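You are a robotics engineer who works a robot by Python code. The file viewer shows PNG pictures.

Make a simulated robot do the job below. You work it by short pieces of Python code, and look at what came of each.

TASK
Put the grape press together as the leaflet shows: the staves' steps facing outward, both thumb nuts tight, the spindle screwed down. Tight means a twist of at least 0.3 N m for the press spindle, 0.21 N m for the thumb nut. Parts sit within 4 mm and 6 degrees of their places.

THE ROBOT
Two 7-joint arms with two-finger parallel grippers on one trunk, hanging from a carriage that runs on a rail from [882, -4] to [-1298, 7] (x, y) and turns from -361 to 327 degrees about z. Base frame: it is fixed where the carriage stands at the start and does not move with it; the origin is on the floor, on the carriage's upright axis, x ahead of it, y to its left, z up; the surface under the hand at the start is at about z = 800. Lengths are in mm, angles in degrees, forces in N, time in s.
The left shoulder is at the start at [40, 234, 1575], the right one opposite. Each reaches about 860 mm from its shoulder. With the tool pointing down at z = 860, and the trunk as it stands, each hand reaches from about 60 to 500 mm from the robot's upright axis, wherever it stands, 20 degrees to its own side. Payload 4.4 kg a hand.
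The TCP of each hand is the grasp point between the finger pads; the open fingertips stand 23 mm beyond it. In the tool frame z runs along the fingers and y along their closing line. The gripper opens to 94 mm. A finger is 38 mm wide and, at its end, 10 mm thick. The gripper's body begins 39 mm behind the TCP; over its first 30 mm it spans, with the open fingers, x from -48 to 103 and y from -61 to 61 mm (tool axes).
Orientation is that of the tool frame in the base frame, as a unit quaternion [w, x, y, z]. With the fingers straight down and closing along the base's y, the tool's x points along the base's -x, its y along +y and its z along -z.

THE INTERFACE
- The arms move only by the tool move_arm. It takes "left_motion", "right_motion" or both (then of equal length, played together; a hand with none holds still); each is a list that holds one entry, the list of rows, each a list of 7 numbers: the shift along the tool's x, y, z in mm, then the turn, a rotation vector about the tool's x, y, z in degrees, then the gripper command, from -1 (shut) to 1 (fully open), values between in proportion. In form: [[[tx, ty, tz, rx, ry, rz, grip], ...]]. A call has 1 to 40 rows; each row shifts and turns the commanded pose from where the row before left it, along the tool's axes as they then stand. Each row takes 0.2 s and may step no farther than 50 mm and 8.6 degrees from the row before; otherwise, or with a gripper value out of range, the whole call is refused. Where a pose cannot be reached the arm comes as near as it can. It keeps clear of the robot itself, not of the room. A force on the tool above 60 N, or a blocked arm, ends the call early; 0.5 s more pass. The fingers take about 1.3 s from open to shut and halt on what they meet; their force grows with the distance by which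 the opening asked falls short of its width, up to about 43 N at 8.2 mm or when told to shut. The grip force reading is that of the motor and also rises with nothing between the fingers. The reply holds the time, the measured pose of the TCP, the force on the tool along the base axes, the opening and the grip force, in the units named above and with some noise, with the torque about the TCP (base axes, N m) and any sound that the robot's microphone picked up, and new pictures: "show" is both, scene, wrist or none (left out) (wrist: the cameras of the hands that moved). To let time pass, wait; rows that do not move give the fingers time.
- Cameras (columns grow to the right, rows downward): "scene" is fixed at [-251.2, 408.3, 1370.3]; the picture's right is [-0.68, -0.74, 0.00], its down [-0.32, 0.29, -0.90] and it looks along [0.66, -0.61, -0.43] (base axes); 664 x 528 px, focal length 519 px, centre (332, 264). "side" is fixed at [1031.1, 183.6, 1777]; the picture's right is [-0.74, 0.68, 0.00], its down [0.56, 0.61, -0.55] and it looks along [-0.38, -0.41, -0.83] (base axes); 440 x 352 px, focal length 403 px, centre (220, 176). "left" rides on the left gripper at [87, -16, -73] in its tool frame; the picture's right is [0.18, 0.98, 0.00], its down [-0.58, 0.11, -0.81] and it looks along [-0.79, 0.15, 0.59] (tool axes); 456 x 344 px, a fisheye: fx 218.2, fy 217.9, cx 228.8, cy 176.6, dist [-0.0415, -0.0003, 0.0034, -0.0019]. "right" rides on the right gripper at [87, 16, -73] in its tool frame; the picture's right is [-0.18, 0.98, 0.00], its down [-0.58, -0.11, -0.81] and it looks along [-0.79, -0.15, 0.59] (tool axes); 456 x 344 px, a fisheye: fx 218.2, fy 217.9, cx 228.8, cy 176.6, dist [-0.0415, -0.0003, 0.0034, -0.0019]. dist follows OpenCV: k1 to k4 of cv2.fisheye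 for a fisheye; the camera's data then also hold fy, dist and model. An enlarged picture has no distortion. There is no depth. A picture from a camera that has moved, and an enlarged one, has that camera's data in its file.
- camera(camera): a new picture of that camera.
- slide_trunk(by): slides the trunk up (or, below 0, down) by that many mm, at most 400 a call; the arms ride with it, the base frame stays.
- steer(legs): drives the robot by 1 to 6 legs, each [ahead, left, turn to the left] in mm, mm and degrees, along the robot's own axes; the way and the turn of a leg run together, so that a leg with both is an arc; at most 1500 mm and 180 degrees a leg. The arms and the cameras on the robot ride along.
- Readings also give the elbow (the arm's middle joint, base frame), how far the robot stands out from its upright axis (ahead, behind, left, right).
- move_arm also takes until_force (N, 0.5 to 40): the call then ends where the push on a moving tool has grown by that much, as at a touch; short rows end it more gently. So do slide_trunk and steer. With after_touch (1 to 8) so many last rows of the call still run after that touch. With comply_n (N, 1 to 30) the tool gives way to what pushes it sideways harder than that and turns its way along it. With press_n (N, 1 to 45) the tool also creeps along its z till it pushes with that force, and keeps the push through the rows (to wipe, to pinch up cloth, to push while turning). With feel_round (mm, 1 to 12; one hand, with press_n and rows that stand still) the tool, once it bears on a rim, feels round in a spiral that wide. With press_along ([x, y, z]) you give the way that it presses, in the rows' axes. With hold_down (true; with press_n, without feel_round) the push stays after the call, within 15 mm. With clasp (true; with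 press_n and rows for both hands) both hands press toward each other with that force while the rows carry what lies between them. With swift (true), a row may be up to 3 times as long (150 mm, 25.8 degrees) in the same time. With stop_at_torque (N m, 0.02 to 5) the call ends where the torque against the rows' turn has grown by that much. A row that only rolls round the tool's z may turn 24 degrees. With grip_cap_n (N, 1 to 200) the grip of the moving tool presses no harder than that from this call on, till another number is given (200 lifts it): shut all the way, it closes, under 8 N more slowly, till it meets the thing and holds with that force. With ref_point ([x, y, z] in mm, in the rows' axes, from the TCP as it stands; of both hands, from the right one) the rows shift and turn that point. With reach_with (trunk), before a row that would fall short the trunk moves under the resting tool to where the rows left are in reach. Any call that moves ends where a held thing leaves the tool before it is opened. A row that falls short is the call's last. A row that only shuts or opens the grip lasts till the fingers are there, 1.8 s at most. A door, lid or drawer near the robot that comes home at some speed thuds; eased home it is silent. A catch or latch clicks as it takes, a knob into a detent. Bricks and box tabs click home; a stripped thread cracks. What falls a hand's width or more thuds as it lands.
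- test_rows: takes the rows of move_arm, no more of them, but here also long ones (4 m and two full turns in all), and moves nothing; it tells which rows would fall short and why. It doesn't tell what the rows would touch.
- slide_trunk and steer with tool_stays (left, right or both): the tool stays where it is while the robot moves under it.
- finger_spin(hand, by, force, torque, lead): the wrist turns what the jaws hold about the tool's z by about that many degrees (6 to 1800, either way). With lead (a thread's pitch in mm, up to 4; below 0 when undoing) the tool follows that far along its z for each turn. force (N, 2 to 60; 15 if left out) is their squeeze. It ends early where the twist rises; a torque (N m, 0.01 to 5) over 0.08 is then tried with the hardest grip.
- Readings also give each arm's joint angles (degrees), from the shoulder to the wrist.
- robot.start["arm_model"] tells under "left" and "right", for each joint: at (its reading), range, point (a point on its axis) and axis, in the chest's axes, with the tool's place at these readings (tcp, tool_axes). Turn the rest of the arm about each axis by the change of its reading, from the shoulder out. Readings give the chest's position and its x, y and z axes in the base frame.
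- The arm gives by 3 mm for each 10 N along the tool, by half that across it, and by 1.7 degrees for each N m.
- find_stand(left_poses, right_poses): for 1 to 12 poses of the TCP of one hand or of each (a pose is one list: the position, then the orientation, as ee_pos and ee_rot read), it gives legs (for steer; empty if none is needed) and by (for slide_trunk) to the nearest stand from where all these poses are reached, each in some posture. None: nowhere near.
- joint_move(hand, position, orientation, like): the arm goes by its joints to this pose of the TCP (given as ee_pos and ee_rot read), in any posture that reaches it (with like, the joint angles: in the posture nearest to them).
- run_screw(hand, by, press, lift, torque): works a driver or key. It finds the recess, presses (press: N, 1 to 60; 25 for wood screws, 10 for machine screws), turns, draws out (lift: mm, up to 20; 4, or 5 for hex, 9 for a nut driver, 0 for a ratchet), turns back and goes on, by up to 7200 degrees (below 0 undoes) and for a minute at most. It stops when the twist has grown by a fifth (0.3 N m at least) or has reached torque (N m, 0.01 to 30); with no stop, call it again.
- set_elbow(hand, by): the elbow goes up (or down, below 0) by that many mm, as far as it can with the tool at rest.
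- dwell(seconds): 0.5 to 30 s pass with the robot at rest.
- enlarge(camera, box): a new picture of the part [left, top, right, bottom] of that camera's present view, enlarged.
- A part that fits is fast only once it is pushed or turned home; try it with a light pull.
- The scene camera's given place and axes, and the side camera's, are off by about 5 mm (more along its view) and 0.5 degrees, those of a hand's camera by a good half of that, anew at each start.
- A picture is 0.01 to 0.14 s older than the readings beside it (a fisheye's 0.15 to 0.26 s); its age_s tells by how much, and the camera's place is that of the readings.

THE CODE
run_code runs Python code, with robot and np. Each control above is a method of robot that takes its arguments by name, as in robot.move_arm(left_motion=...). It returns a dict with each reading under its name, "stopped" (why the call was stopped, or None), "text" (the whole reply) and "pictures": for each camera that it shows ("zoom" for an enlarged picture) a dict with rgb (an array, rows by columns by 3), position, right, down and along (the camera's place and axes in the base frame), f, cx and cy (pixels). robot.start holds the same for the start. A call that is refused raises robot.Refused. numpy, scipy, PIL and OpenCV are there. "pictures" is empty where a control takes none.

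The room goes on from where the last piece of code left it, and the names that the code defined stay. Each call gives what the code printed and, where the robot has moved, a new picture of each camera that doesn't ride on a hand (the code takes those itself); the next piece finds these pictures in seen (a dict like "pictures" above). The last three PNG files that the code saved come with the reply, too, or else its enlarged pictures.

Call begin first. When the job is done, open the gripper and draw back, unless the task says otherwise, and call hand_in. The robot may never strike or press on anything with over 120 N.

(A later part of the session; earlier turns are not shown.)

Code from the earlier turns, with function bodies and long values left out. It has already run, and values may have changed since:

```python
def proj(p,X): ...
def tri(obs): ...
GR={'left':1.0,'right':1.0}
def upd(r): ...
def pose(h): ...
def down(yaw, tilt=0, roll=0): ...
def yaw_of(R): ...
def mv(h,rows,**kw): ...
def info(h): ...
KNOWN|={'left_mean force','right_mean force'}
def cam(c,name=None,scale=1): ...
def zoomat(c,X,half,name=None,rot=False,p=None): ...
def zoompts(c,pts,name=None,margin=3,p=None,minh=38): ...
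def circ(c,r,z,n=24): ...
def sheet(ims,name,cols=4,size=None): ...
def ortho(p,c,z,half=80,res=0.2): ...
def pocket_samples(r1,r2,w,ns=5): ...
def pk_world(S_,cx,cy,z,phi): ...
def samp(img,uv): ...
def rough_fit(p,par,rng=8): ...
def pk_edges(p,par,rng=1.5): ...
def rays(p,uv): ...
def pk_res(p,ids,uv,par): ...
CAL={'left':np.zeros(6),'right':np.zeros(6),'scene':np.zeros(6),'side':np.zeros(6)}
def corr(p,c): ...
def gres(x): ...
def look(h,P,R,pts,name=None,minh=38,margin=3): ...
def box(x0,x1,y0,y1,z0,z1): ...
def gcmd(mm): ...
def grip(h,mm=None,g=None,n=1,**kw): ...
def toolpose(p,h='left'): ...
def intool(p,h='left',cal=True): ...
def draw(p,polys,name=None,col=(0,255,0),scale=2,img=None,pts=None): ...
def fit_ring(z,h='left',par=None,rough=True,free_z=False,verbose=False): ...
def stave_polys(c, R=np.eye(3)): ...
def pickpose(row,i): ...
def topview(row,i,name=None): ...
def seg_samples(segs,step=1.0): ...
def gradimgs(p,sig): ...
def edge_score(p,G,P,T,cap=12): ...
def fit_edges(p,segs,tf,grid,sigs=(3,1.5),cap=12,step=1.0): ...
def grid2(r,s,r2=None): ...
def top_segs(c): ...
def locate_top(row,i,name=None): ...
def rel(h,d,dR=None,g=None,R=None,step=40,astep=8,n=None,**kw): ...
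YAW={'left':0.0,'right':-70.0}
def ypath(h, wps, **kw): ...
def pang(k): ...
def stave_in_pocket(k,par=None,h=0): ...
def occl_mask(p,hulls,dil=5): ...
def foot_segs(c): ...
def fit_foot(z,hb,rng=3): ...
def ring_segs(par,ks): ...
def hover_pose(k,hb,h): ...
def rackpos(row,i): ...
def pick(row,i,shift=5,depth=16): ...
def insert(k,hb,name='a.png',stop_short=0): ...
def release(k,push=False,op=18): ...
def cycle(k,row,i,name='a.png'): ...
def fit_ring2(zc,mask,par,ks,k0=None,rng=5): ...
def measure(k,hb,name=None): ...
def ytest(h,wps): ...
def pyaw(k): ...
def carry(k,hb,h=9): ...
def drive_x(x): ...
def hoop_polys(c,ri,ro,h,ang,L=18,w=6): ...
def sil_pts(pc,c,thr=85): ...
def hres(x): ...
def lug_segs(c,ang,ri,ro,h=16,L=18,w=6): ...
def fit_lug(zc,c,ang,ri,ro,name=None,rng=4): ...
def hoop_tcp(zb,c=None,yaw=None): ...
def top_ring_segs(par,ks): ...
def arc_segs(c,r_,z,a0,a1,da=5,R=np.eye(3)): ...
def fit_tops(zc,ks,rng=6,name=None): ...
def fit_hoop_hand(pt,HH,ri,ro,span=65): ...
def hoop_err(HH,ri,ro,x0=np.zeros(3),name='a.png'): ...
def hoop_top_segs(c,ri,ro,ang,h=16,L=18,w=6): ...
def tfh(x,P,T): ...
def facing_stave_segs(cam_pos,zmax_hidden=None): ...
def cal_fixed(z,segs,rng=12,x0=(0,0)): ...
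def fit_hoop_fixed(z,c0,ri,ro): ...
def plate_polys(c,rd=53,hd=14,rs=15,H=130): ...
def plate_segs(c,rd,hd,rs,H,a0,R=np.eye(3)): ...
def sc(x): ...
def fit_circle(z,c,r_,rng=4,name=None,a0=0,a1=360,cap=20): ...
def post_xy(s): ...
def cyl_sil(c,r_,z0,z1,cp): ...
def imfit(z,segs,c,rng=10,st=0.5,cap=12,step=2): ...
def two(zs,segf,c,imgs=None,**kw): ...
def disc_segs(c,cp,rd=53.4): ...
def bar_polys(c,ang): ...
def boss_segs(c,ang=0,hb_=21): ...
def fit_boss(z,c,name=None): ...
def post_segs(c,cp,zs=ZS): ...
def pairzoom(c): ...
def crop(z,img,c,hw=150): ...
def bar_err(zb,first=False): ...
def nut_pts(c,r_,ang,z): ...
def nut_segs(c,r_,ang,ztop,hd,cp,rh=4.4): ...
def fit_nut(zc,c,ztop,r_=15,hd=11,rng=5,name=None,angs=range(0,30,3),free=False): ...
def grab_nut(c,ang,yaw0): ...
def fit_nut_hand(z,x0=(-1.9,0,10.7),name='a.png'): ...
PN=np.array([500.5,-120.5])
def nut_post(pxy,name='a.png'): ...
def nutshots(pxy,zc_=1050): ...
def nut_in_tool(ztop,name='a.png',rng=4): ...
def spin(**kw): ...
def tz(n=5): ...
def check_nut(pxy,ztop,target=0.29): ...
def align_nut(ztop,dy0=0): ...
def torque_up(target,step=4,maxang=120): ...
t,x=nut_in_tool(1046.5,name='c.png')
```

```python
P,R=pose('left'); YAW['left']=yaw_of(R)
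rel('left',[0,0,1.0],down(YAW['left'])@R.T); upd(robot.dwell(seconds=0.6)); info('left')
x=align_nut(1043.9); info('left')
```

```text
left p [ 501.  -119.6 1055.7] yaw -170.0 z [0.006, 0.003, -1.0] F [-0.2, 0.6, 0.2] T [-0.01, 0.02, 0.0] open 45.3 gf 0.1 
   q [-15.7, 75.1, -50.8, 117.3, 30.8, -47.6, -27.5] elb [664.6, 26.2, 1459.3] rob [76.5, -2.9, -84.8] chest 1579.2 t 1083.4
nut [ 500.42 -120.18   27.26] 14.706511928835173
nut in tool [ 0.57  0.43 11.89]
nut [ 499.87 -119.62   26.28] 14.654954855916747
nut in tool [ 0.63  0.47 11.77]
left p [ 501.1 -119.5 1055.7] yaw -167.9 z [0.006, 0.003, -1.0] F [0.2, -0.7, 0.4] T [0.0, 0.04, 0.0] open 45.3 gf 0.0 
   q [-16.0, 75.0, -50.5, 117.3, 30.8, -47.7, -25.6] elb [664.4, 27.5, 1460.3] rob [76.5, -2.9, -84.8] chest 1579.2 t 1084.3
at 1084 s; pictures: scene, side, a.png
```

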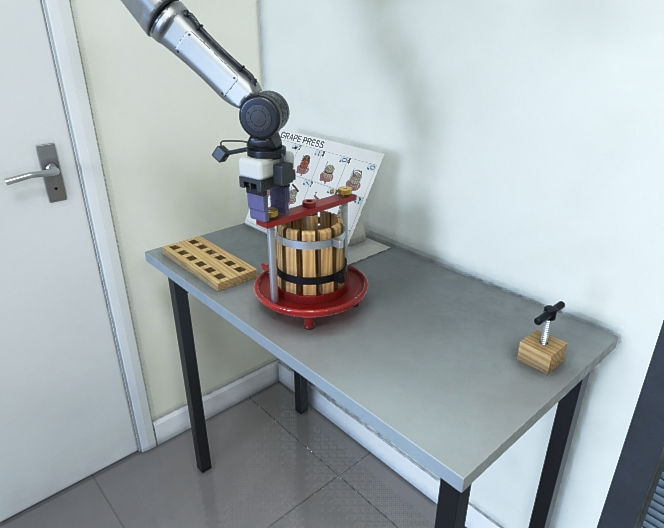

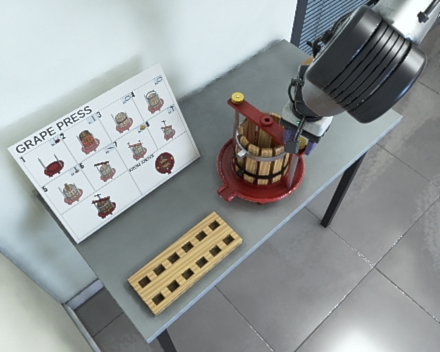

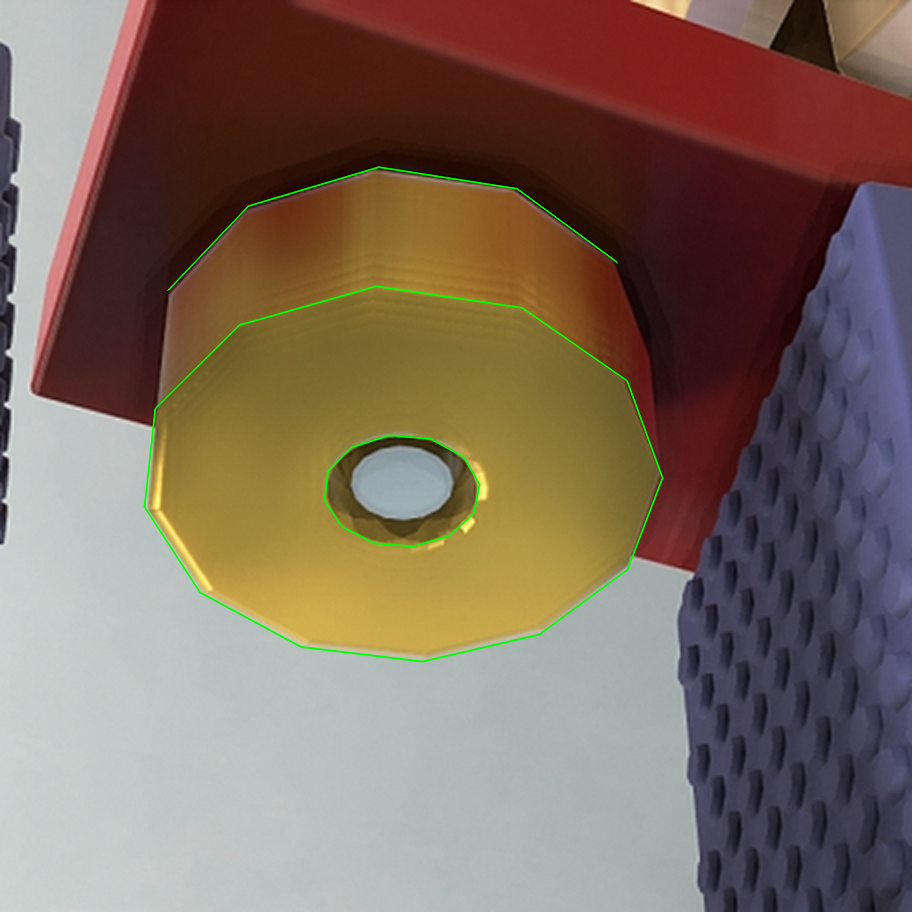

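```python
mv('left',[[0.5,0.4,-0.3,0,0,0,GR['left']]]); 
r=spin(by=800,force=15,torque=0.35,lead=1.25); zs=nutshots(PN,1042)
```

```text
fingers rolled: 800.0
strokes: 6
stopped: None
left p [ 500.8 -119.8 1053.7] yaw 111.8 z [0.007, -0.004, -1.0] F [0.1, 0.1, 0.0] T [-0.01, 0.04, 0.03] open 45.3 gf 0.0 
   q [-0.2, 77.1, -69.3, 116.9, 28.5, -44.6, -99.5] elb [670.5, 3.1, 1468.2] rob [76.5, -2.9, -84.8] chest 1579.2 t 1139.6
at 1140 s; pictures: scene, side, b.png
```

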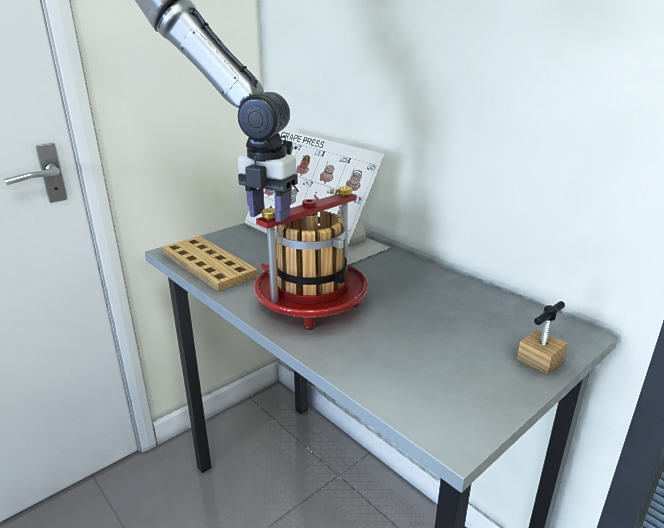

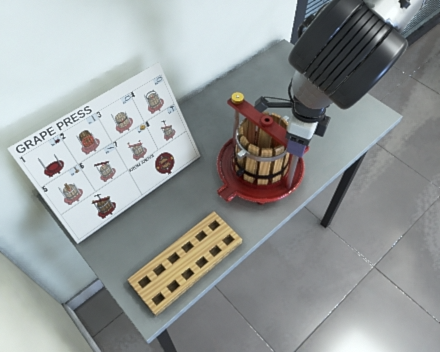

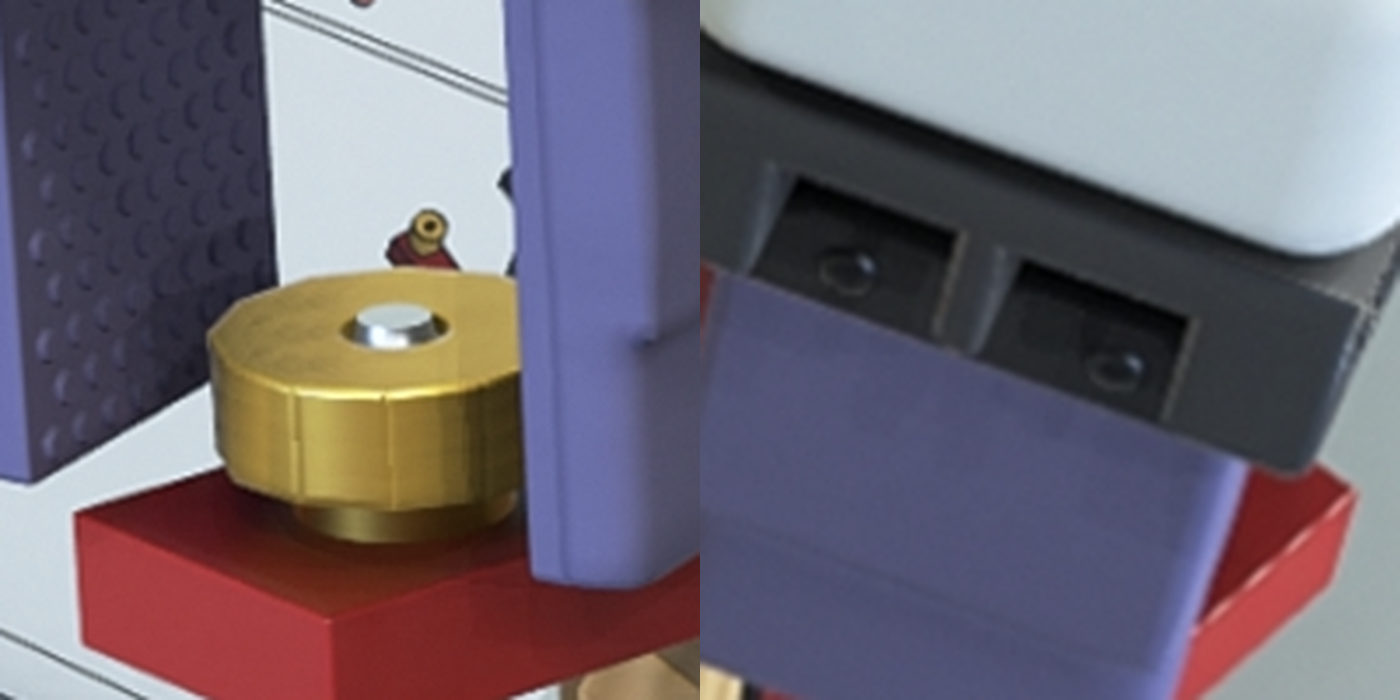

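```python
mv('left',[[0,0,-1.0,0,0,0,GR['left']]]+[[0,0,0,0,0,-8,GR['left']]]*15); upd(robot.dwell(seconds=0.6)); YAW['left']=-128
x=align_nut(1042.4); info('left'); A0=x[2]; y0=yaw_of(pose('left')[1])
r=spin(by=360,force=15,torque=0.35,lead=1.25); t,x=nut_in_tool(1042.3,name='c.png'); zs=nutshots(PN,1042)
```

```text
nut [ 499.38 -120.9    19.97] 18.60165682815138
nut in tool [-0.3  -0.39 12.42]
nut [ 500.02 -119.83   21.37] 18.29389601947227
nut in tool [-0.14  0.19 12.21]
left p [ 502.  -119.3 1055.2] yaw -115.2 z [0.008, -0.005, -1.0] F [-0.8, -0.2, 1.3] T [-0.02, -0.01, -0.01] open 45.3 gf 0.1 
   q [-20.0, 73.9, -45.8, 117.0, 30.6, -48.1, 25.7] elb [662.7, 38.5, 1452.7] rob [76.5, -2.9, -84.8] chest 1579.2 t 1145.1
fingers rolled: 360.0
strokes: 3
stopped: None
left p [ 500.8 -121.  1053.5] yaw 64.8 z [0.006, 0.002, -1.0] F [0.5, -0.1, 0.2] T [0.02, -0.01, 0.0] open 45.0 gf 0.0 
   q [7.0, 77.3, -77.2, 116.8, 28.4, -44.1, -144.8] elb [668.2, -6.7, 1468.0] rob [76.5, -2.9, -84.8] chest 1579.2 t 1168.9
nut [ 500.09 -121.63   15.99] 15.897960118383935
nut in tool [-1.61 -0.18 10.85]
at 1169 s; pictures: scene, side, a.png, c.png, b.png
```

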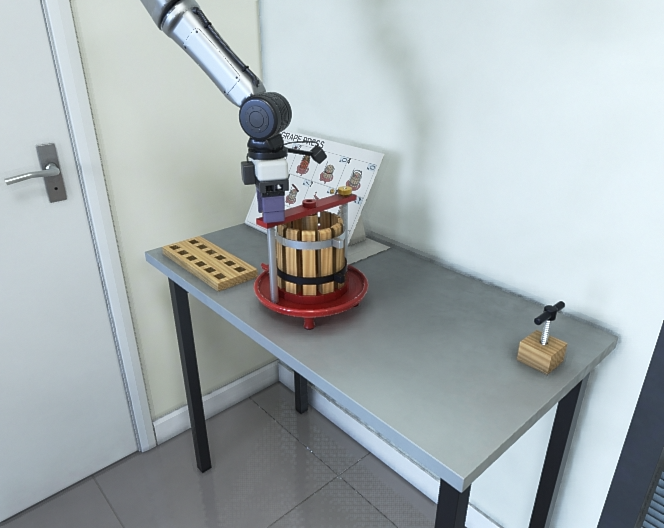

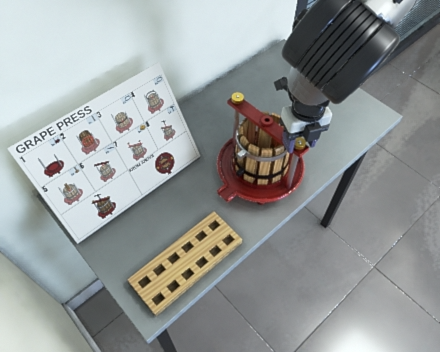

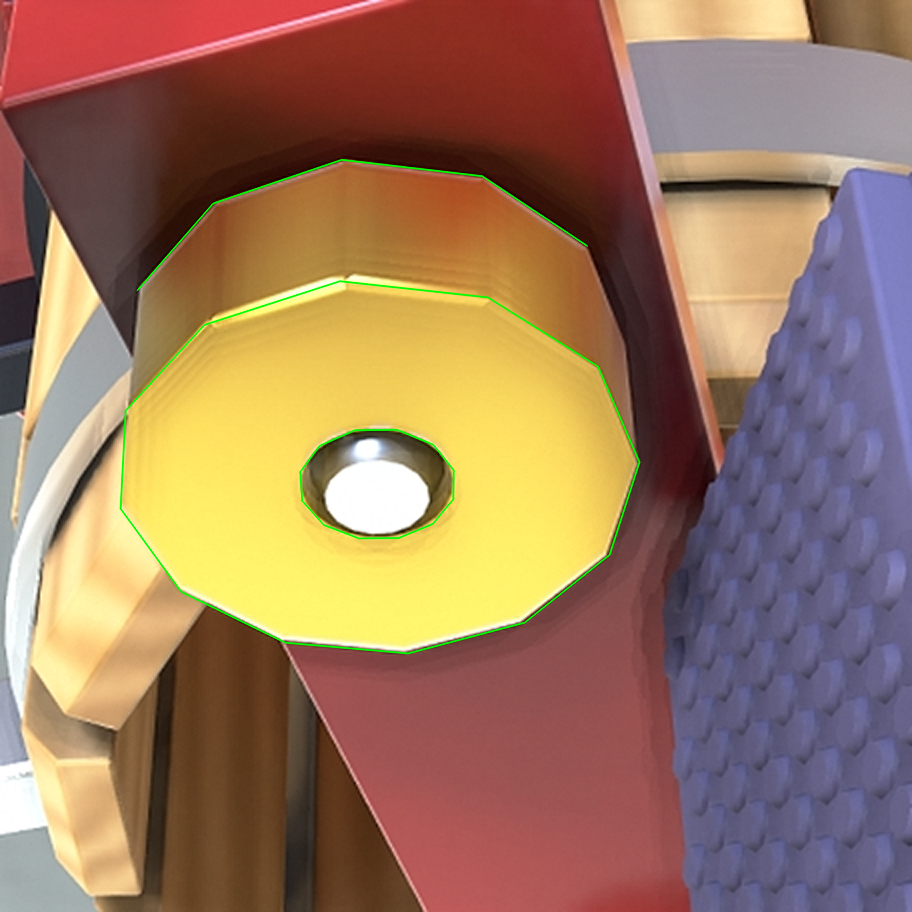

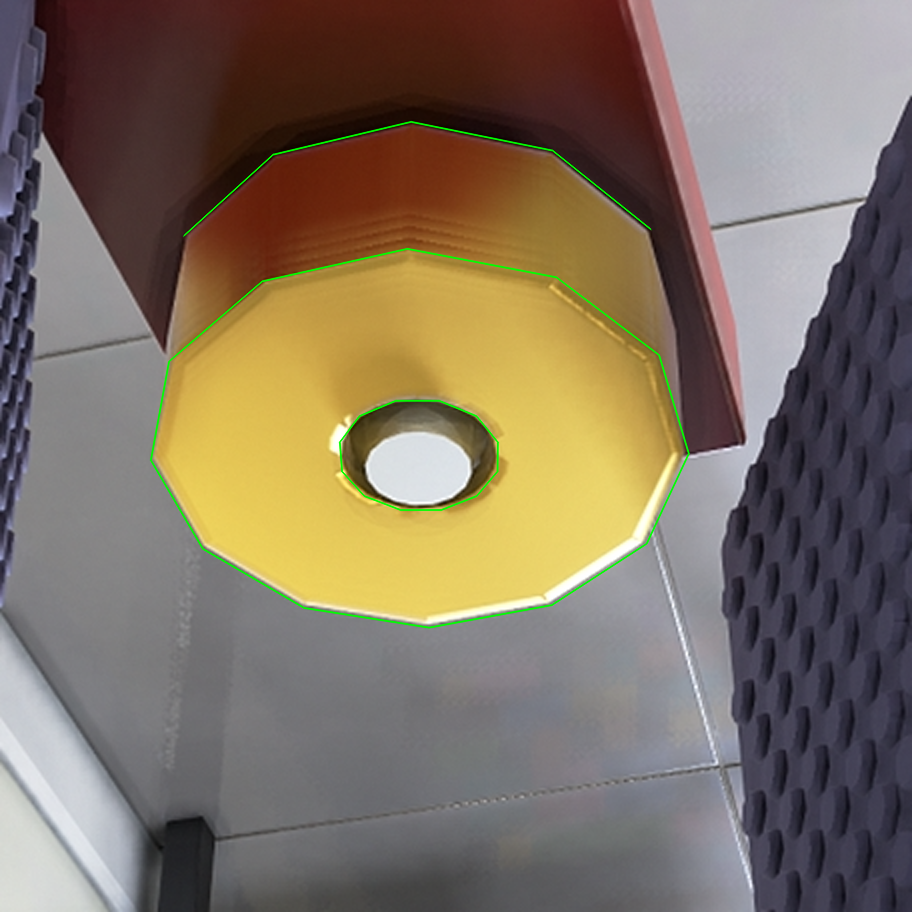

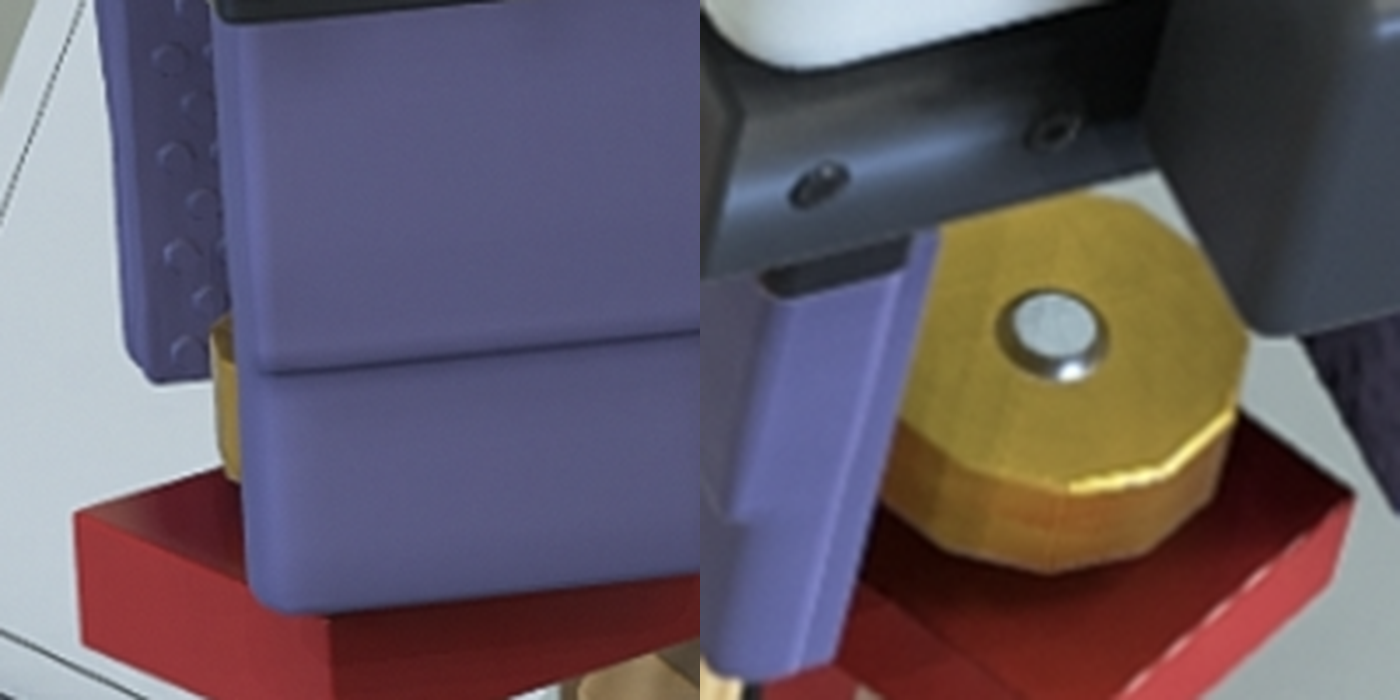

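```python
mv('left',[[-0.6,0,-0.8,0,0,0,GR['left']]]+[[0,0,0,0,0,-8,GR['left']]]*22); upd(robot.dwell(seconds=0.6)); YAW['left']=-119
x=align_nut(1042.3); info('left'); A0=x[2]; y0=yaw_of(pose('left')[1])
```

```text
nut [ 500.26 -120.22   17.13] 18.321551221477858
nut in tool [ 1.52 -1.19 12.94]
nut [ 500.4  -120.58   16.05] 17.979435956989224
nut in tool [ 0.89 -0.58 12.34]
left p [ 501.4 -120.4 1054.7] yaw -118.0 z [0.005, -0.001, -1.0] F [0.6, 0.0, 0.7] T [-0.01, -0.01, -0.04] open 45.0 gf 0.1 
   q [-18.5, 74.4, -47.4, 117.0, 30.8, -47.7, 23.4] elb [663.6, 32.0, 1456.1] rob [76.5, -2.9, -84.8] chest 1579.2 t 1175.6
at 1176 s; pictures: scene, side, a.png
```

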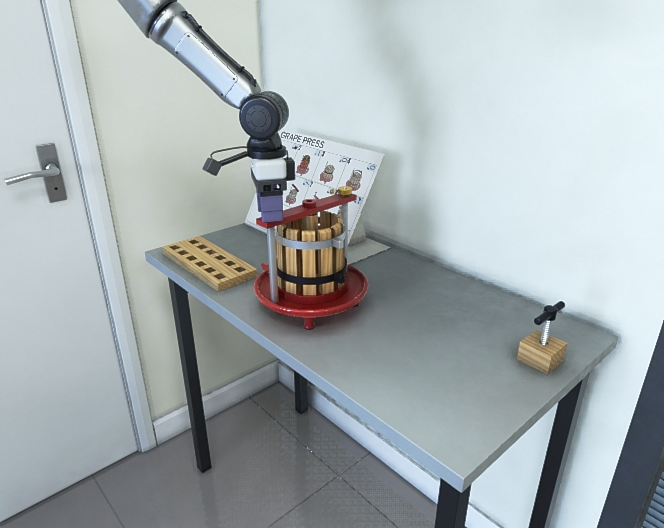

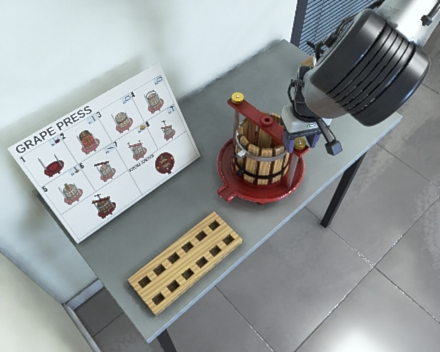

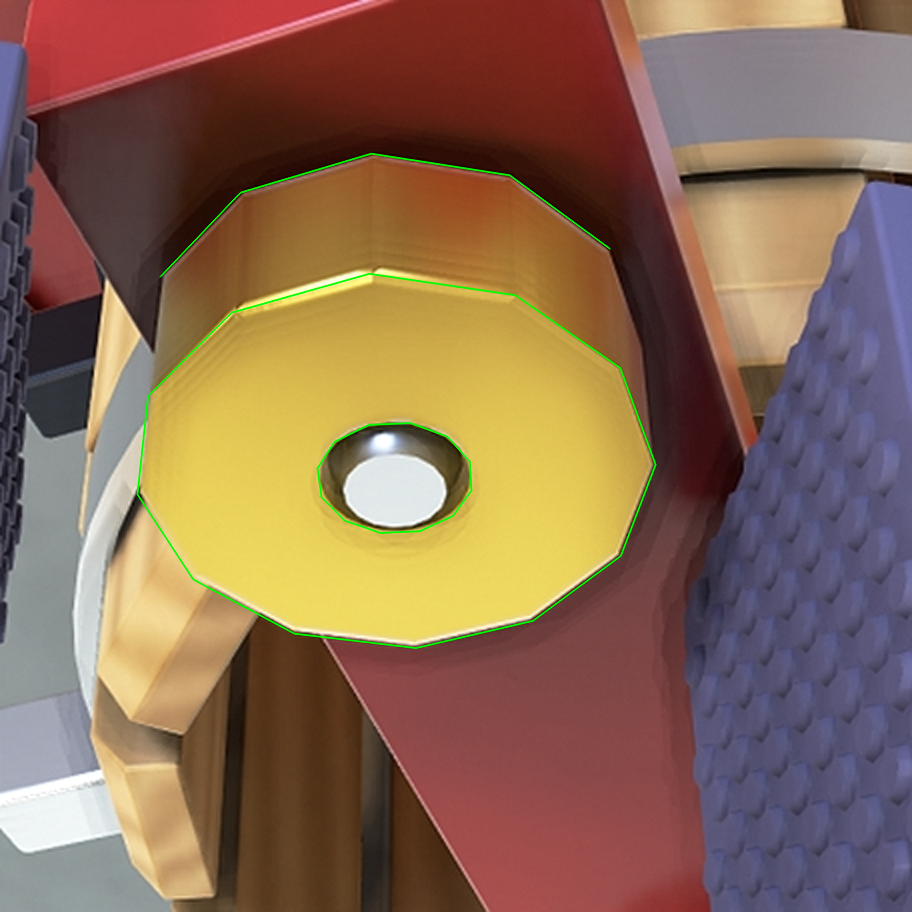

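```python
mv('left',[[0.7,-0.5,0.5,0,0,0,GR['left']]],grip_cap_n=200)
grip('left',g=-1); print(tz(3)); info('left')
y0=yaw_of(pose('left')[1])
r=mv('left',[[0,0,0,0,0,2,-1]]*20,stop_at_torque=0.33); print(r['left_wrist_torque'],yaw_of(pose('left')[1])-y0,r['left_opening'])
print('\n'.join(l for l in r['text'].split('\n') if l.split(':')[0] not in KNOWN))
for i in range(3): r=upd(robot.dwell(seconds=0.5)); print(r['left_wrist_torque'],r['left_opening'])
t,x=nut_in_tool(1042.3,name='c.png')
```

```text
(array([-0.02, -0.04,  0.04]), array([ 1.41, -0.77,  0.01]))
left p [ 502.4 -118.2 1052.9] yaw -117.7 z [0.008, -0.005, -1.0] F [0.8, -1.1, -0.2] T [-0.07, -0.09, 0.05] open 27.8 gf 43.0 
   q [-18.8, 74.3, -47.4, 116.9, 30.3, -47.6, 23.8] elb [660.7, 32.0, 1455.4] rob [76.5, -2.9, -84.8] chest 1579.2 t 1178.8
STOPPED: stopped in row 11 (left hand): the torque grew by the amount asked; the commanded pose is now the measured one
[0.03, 0.04, 0.1] -16.97813638690309 27.6
stopped in row 11 (left hand): the torque grew by the amount asked; the commanded pose is now the measured one
[0.01, -0.01, 0.17] 27.6
[0.03, -0.01, 0.17] 27.6
[0.02, 0.03, 0.19] 27.6
nut [ 499.95 -119.93   26.98] 16.247589197861682
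nut in tool [-0.11 -0.01 11.45]
at 1184 s; pictures: scene, side, c.png
```

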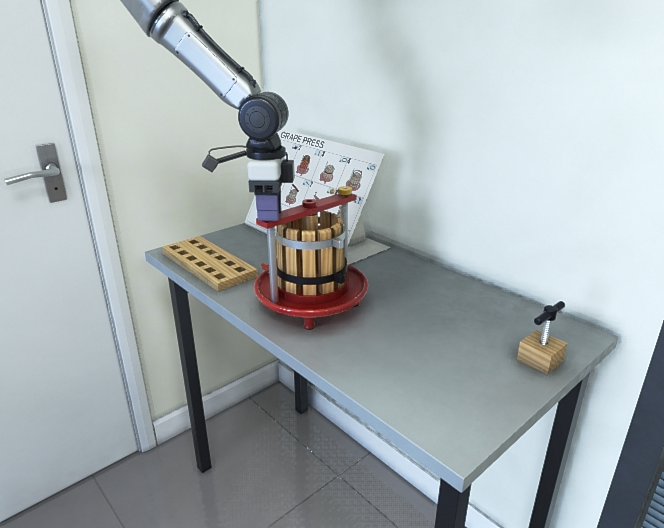

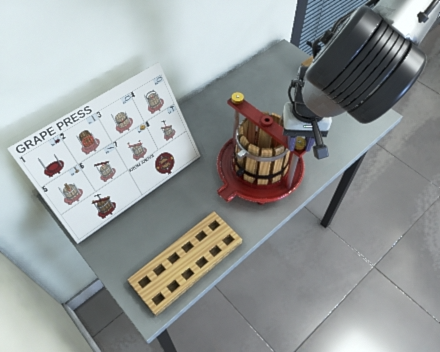

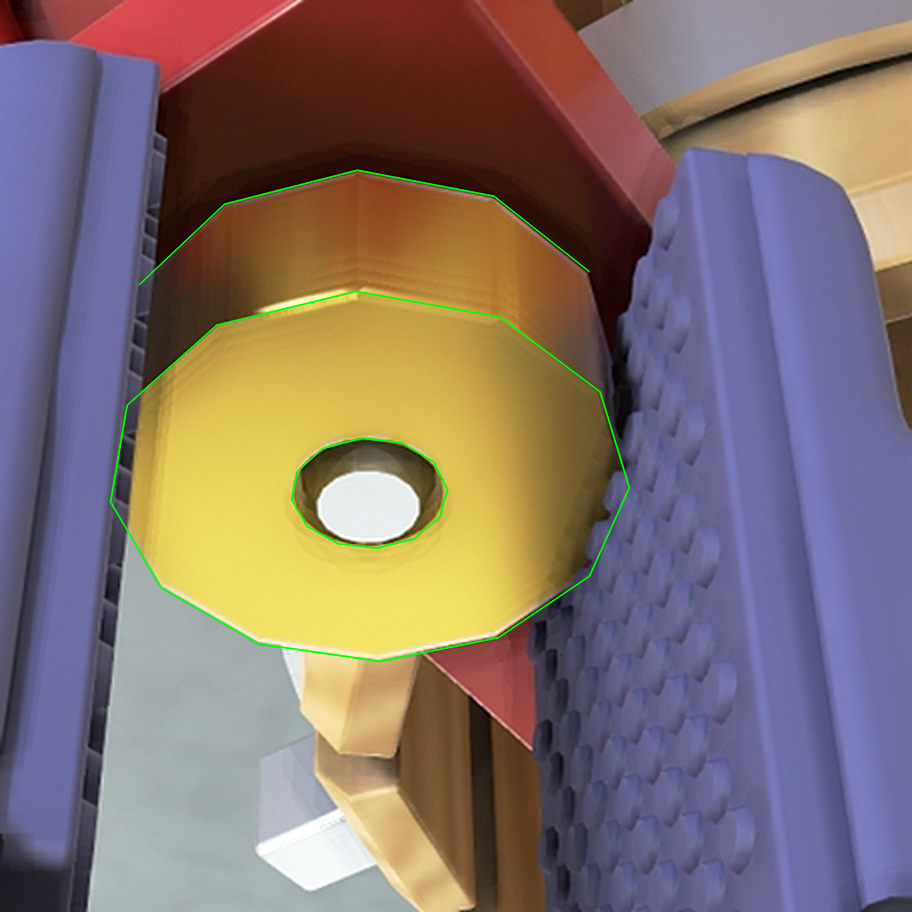

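```python
y0=yaw_of(pose('left')[1])
r=mv('left',[[0,0,0,0,0,2.5,-1]]*2); print(r['left_wrist_torque'],yaw_of(pose('left')[1])-y0,r['left_opening'])
print('\n'.join(l for l in r['text'].split('\n') if l.split(':')[0] not in KNOWN))
for i in range(3): r=upd(robot.dwell(seconds=0.5)); print(r['left_wrist_torque'],r['left_opening'])
t,x=nut_in_tool(1042.3,name='c.png')
```

```text
[-0.1, 0.03, 0.41] -4.064036345440684 27.6

[-0.05, 0.01, 0.22] 27.6
[-0.03, 0.04, 0.19] 27.6
[0.0, 0.01, 0.19] 27.6
nut [ 500.68 -120.21   21.83] 16.114439436868437
nut in tool [-0.1  -0.03 11.47]
at 1186 s; pictures: scene, side, c.png
```

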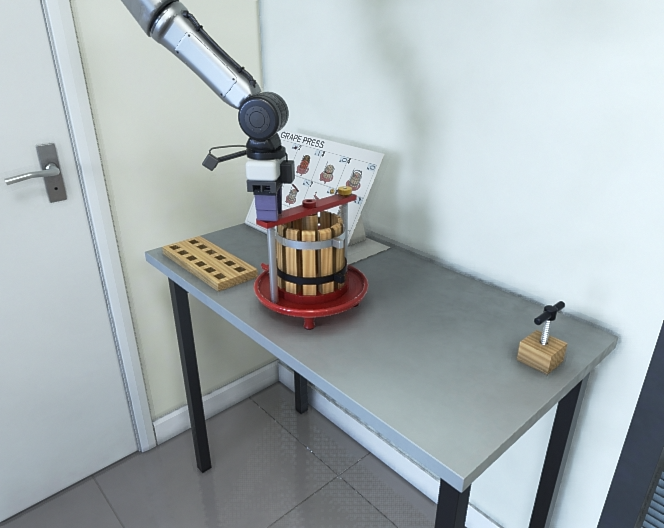

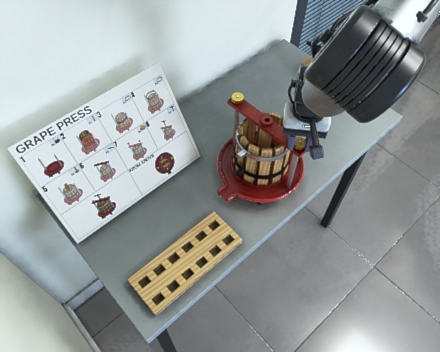

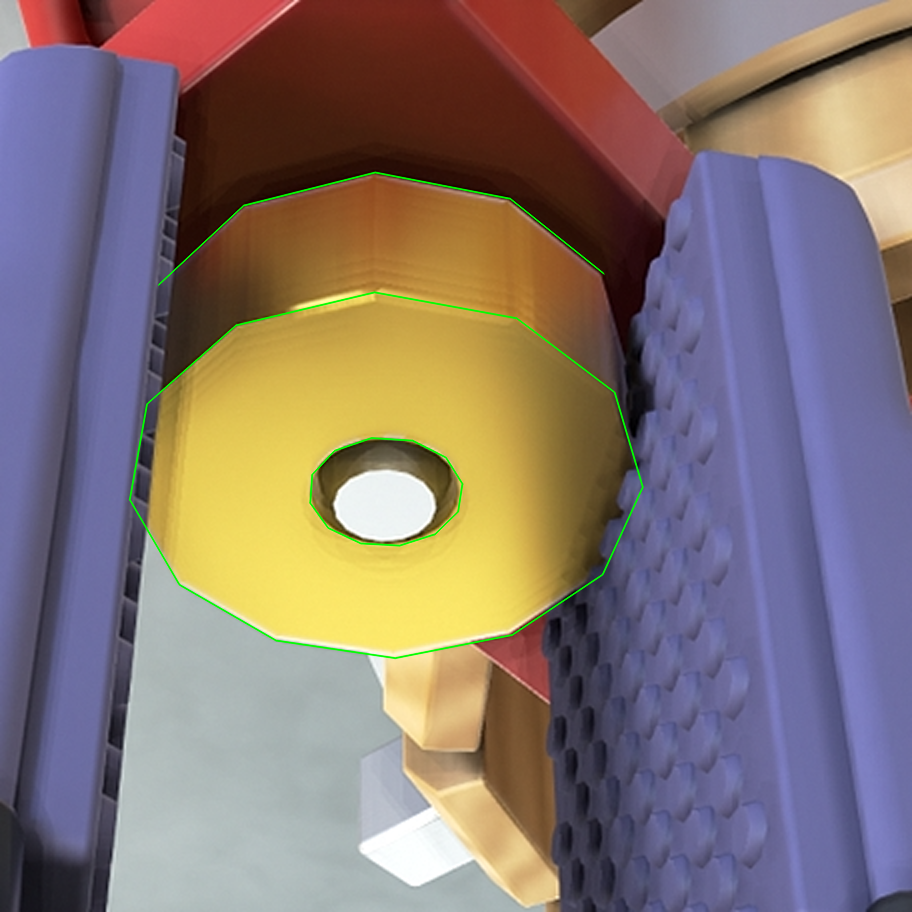

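```python
grip('left',45); upd(robot.dwell(seconds=0.5))
YAW['left']=yaw_of(pose('left')[1]); print(YAW)
ypath('left',[([501,-120,1100],None)],step=15)
ypath('left',[([503,-220.5,1100],-180)],step=25); upd(robot.dwell(seconds=0.6)); info('left')
zb=zoomat('left',[503,-220.5,1035],30,'a.png')
zoomat('scene',[503,-220.5,1020],130,'b.png')
print(ytest('left',[([300,-220,1100],-140),([64,-396,1020],-92),([64,-396,905],-92)]))
```

```text
{'left': np.float64(-139.50524775713427), 'right': -70.0}
left p [ 501.6 -219.2 1102.1] yaw 180.0 z [-0.002, 0.002, -1.0] F [0.0, 0.5, 0.0] T [0.04, -0.01, 0.03] open 45.6 gf 0.0 
   q [1.9, 74.1, -51.8, 117.3, 47.2, -58.2, -47.1] elb [662.8, -9.9, 1453.1] rob [76.5, -2.9, -84.8] chest 1579.2 t 1190.8
every row is in reach
at 1191 s; pictures: scene, side, a.png, b.png
```

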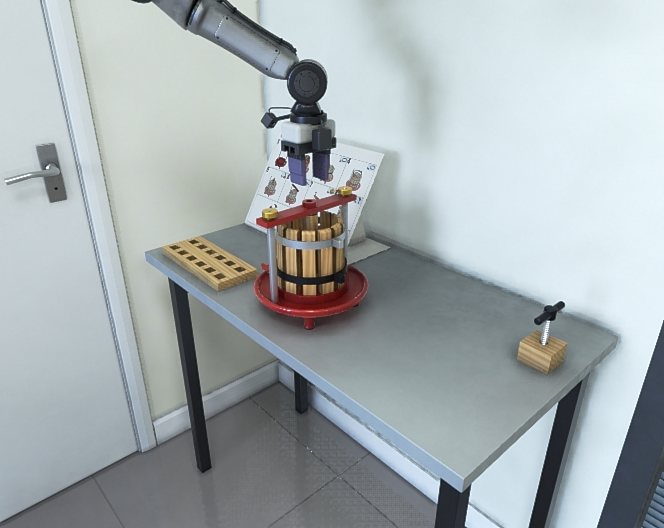

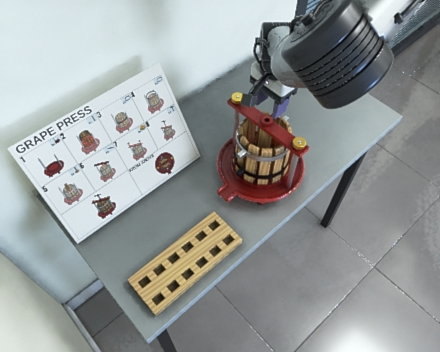

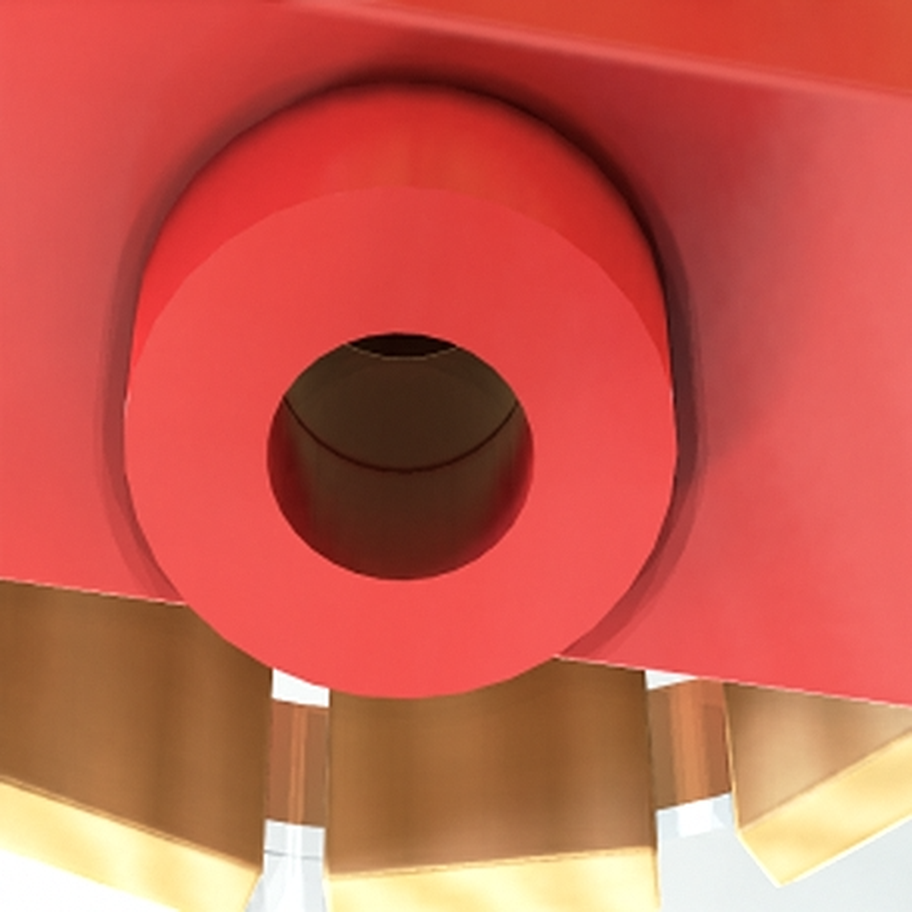

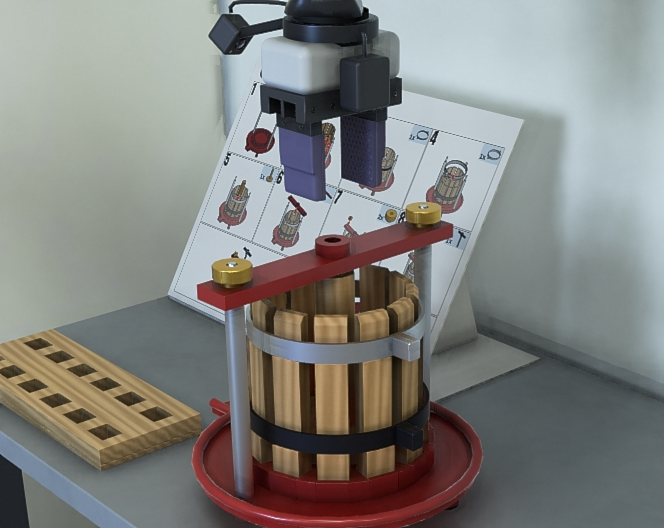

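```python
def boss_obs(name=None,c0=(503,-220.5,1037.5)):
    z=zoomat('left',c0,30); zc=corr(z,CAL['left']); c=np.array(c0,float)
    segs=arc_segs(c,6.7,0,0,360,15)+arc_segs(c,14,0,0,360,10)
    x,s=fit_edges(zc,segs,lambda x,P,T:((P-c)*x[2]/10+c+[x[0],x[1],0],T),[(a,b,10) for a,b in grid2(5,0.5)],cap=15)
    c2=c+[x[0],x[1],0]; uv=proj(zc,c2)[0]
    if name: draw(zc,[(np.array(s_)-c)*x[2]/10+c2 for s_ in segs],name)
    Pc,Rc=toolpose(z); print('boss',c2,'scale %.3f s %.1f'%(x[2]/10,s),'in tool',Rc.T@(c2-Pc)); return (zc,*uv),c2,Rc.T@(c2-Pc)
obs=[]
for y in (-180,-270,-90,0):
    ypath('left',[([503,-220.5,1100],y)]); upd(robot.dwell(seconds=0.6))
    for k in range(2): o,c2,t=boss_obs('a.png'); obs.append(o)
print(tri(obs)); info('left')
```

```text
boss [ 503.47 -219.41 1037.5 ] scale 0.977 s 13.1 in tool [ 1.19 -0.76 61.17]
boss [ 503.47 -219.4  1037.5 ] scale 0.977 s 13.0 in tool [ 1.19 -0.77 61.17]
boss [ 503.48 -221.2  1037.5 ] scale 0.972 s 13.9 in tool [-1.2  -1.81 61.87]
boss [ 503.48 -221.2  1037.5 ] scale 0.972 s 14.0 in tool [-1.2  -1.81 61.87]
boss [ 503.17 -220.4  1037.5 ] scale 0.972 s 14.1 in tool [ 1.33  2.57 62.57]
boss [ 503.17 -220.4  1037.5 ] scale 0.972 s 14.1 in tool [ 1.33  2.57 62.57]
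boss [ 503.79 -220.26 1037.5 ] scale 0.979 s 13.8 in tool [-3.55 -0.06 64.25]
boss [ 503.79 -220.26 1037.5 ] scale 0.979 s 14.0 in tool [-3.55 -0.07 64.25]
(array([ 503.43, -220.24, 1037.25]), [0.83, 0.83, 0.67, 0.67, 0.36, 0.36, 0.44, 0.44])
left p [ 502.6 -218.9 1101.6] yaw -0.0 z [0.0, -0.004, -1.0] F [0.2, -0.1, 0.3] T [-0.02, 0.01, -0.03] open 45.6 gf 0.1 
   q [-22.5, 60.1, -16.6, 117.3, 43.9, -71.3, 118.3] elb [624.6, 57.0, 1386.5] rob [76.5, -2.9, -84.8] chest 1579.2 t 1204.5
at 1204 s; pictures: scene, side, a.png
```

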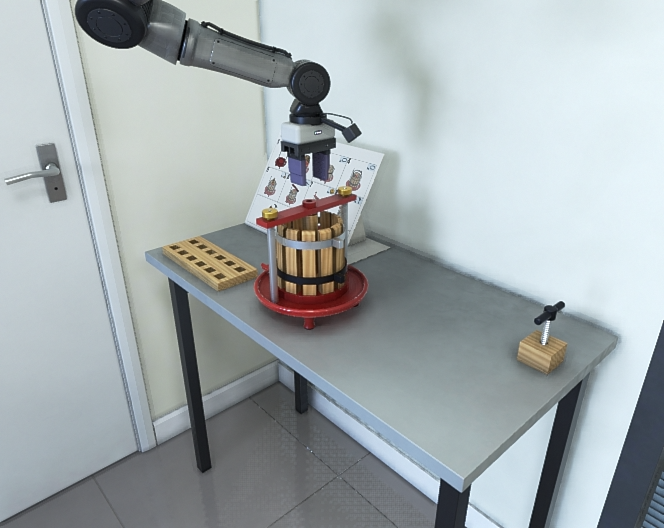

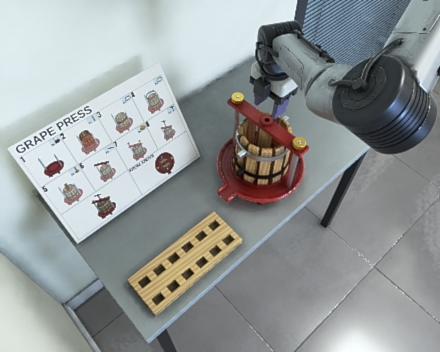

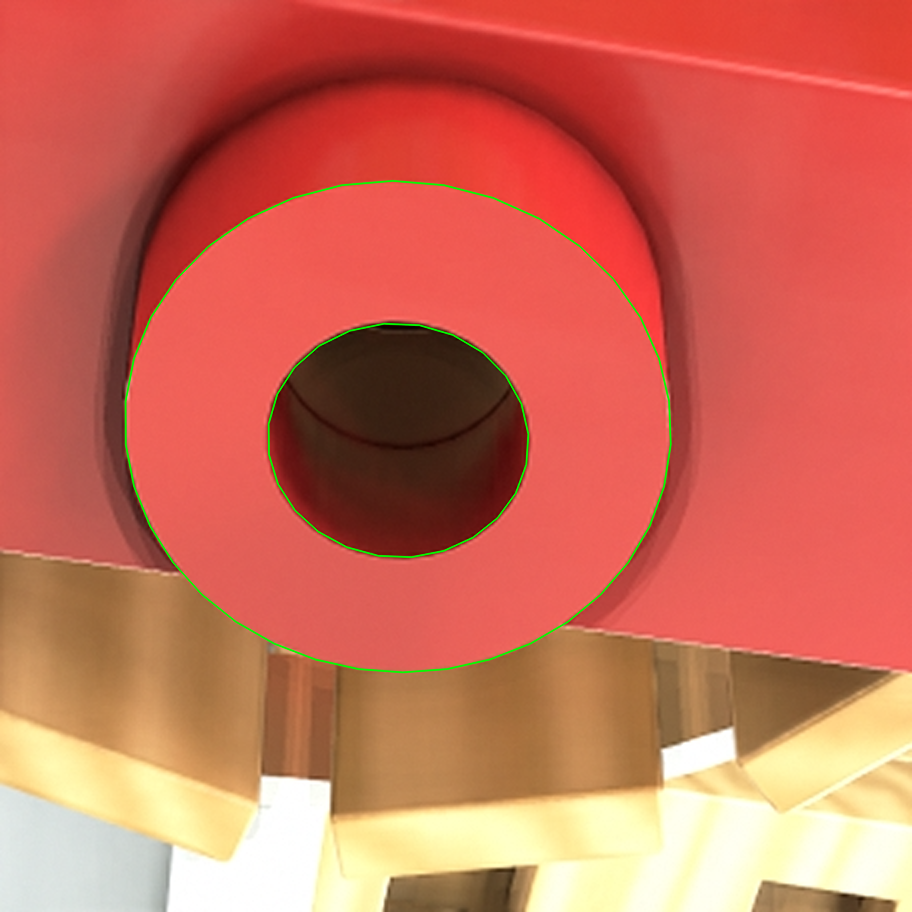

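```python
BOSS=np.array([503.4,-220.2,1037.3])
ypath('left',[([503,-220.5,1115],-60),([300,-270,1115],-92),([100,-370,1080],-92)],step=35); info('left')
ypath('left',[([65,-396,975],-92)],step=25); upd(robot.dwell(seconds=0.7)); info('left')
z1=zoomat('left',[65,-396,880],75,'a.png'); zs=[zoomat('scene',[64,-395,875],60,'b.png'),zoomat('side',[64,-395,875],60,'c.png')]
```

```text
left p [  99.2 -369.2 1081.4] yaw -91.9 z [0.001, 0.001, -1.0] F [0.2, 0.2, 0.1] T [-0.02, 0.02, -0.02] open 45.6 gf 0.1 
   q [21.5, 8.7, -59.2, 92.6, 22.9, -96.4, 52.1] elb [355.9, -166.9, 1236.7] rob [76.5, -2.9, -84.8] chest 1578.9 t 1209.1
left p [  66.7 -398.   973.8] yaw -91.9 z [0.0, 0.0, -1.0] F [-0.6, -0.3, 0.2] T [0.0, -0.02, 0.01] open 45.6 gf 0.0 
   q [23.4, -1.7, -60.5, 61.6, 20.0, -75.9, 46.2] elb [291.6, -184.3, 1241.0] rob [76.5, -2.9, -84.8] chest 1578.9 t 1211.2
at 1211 s; pictures: scene, side, a.png, b.png, c.png
```

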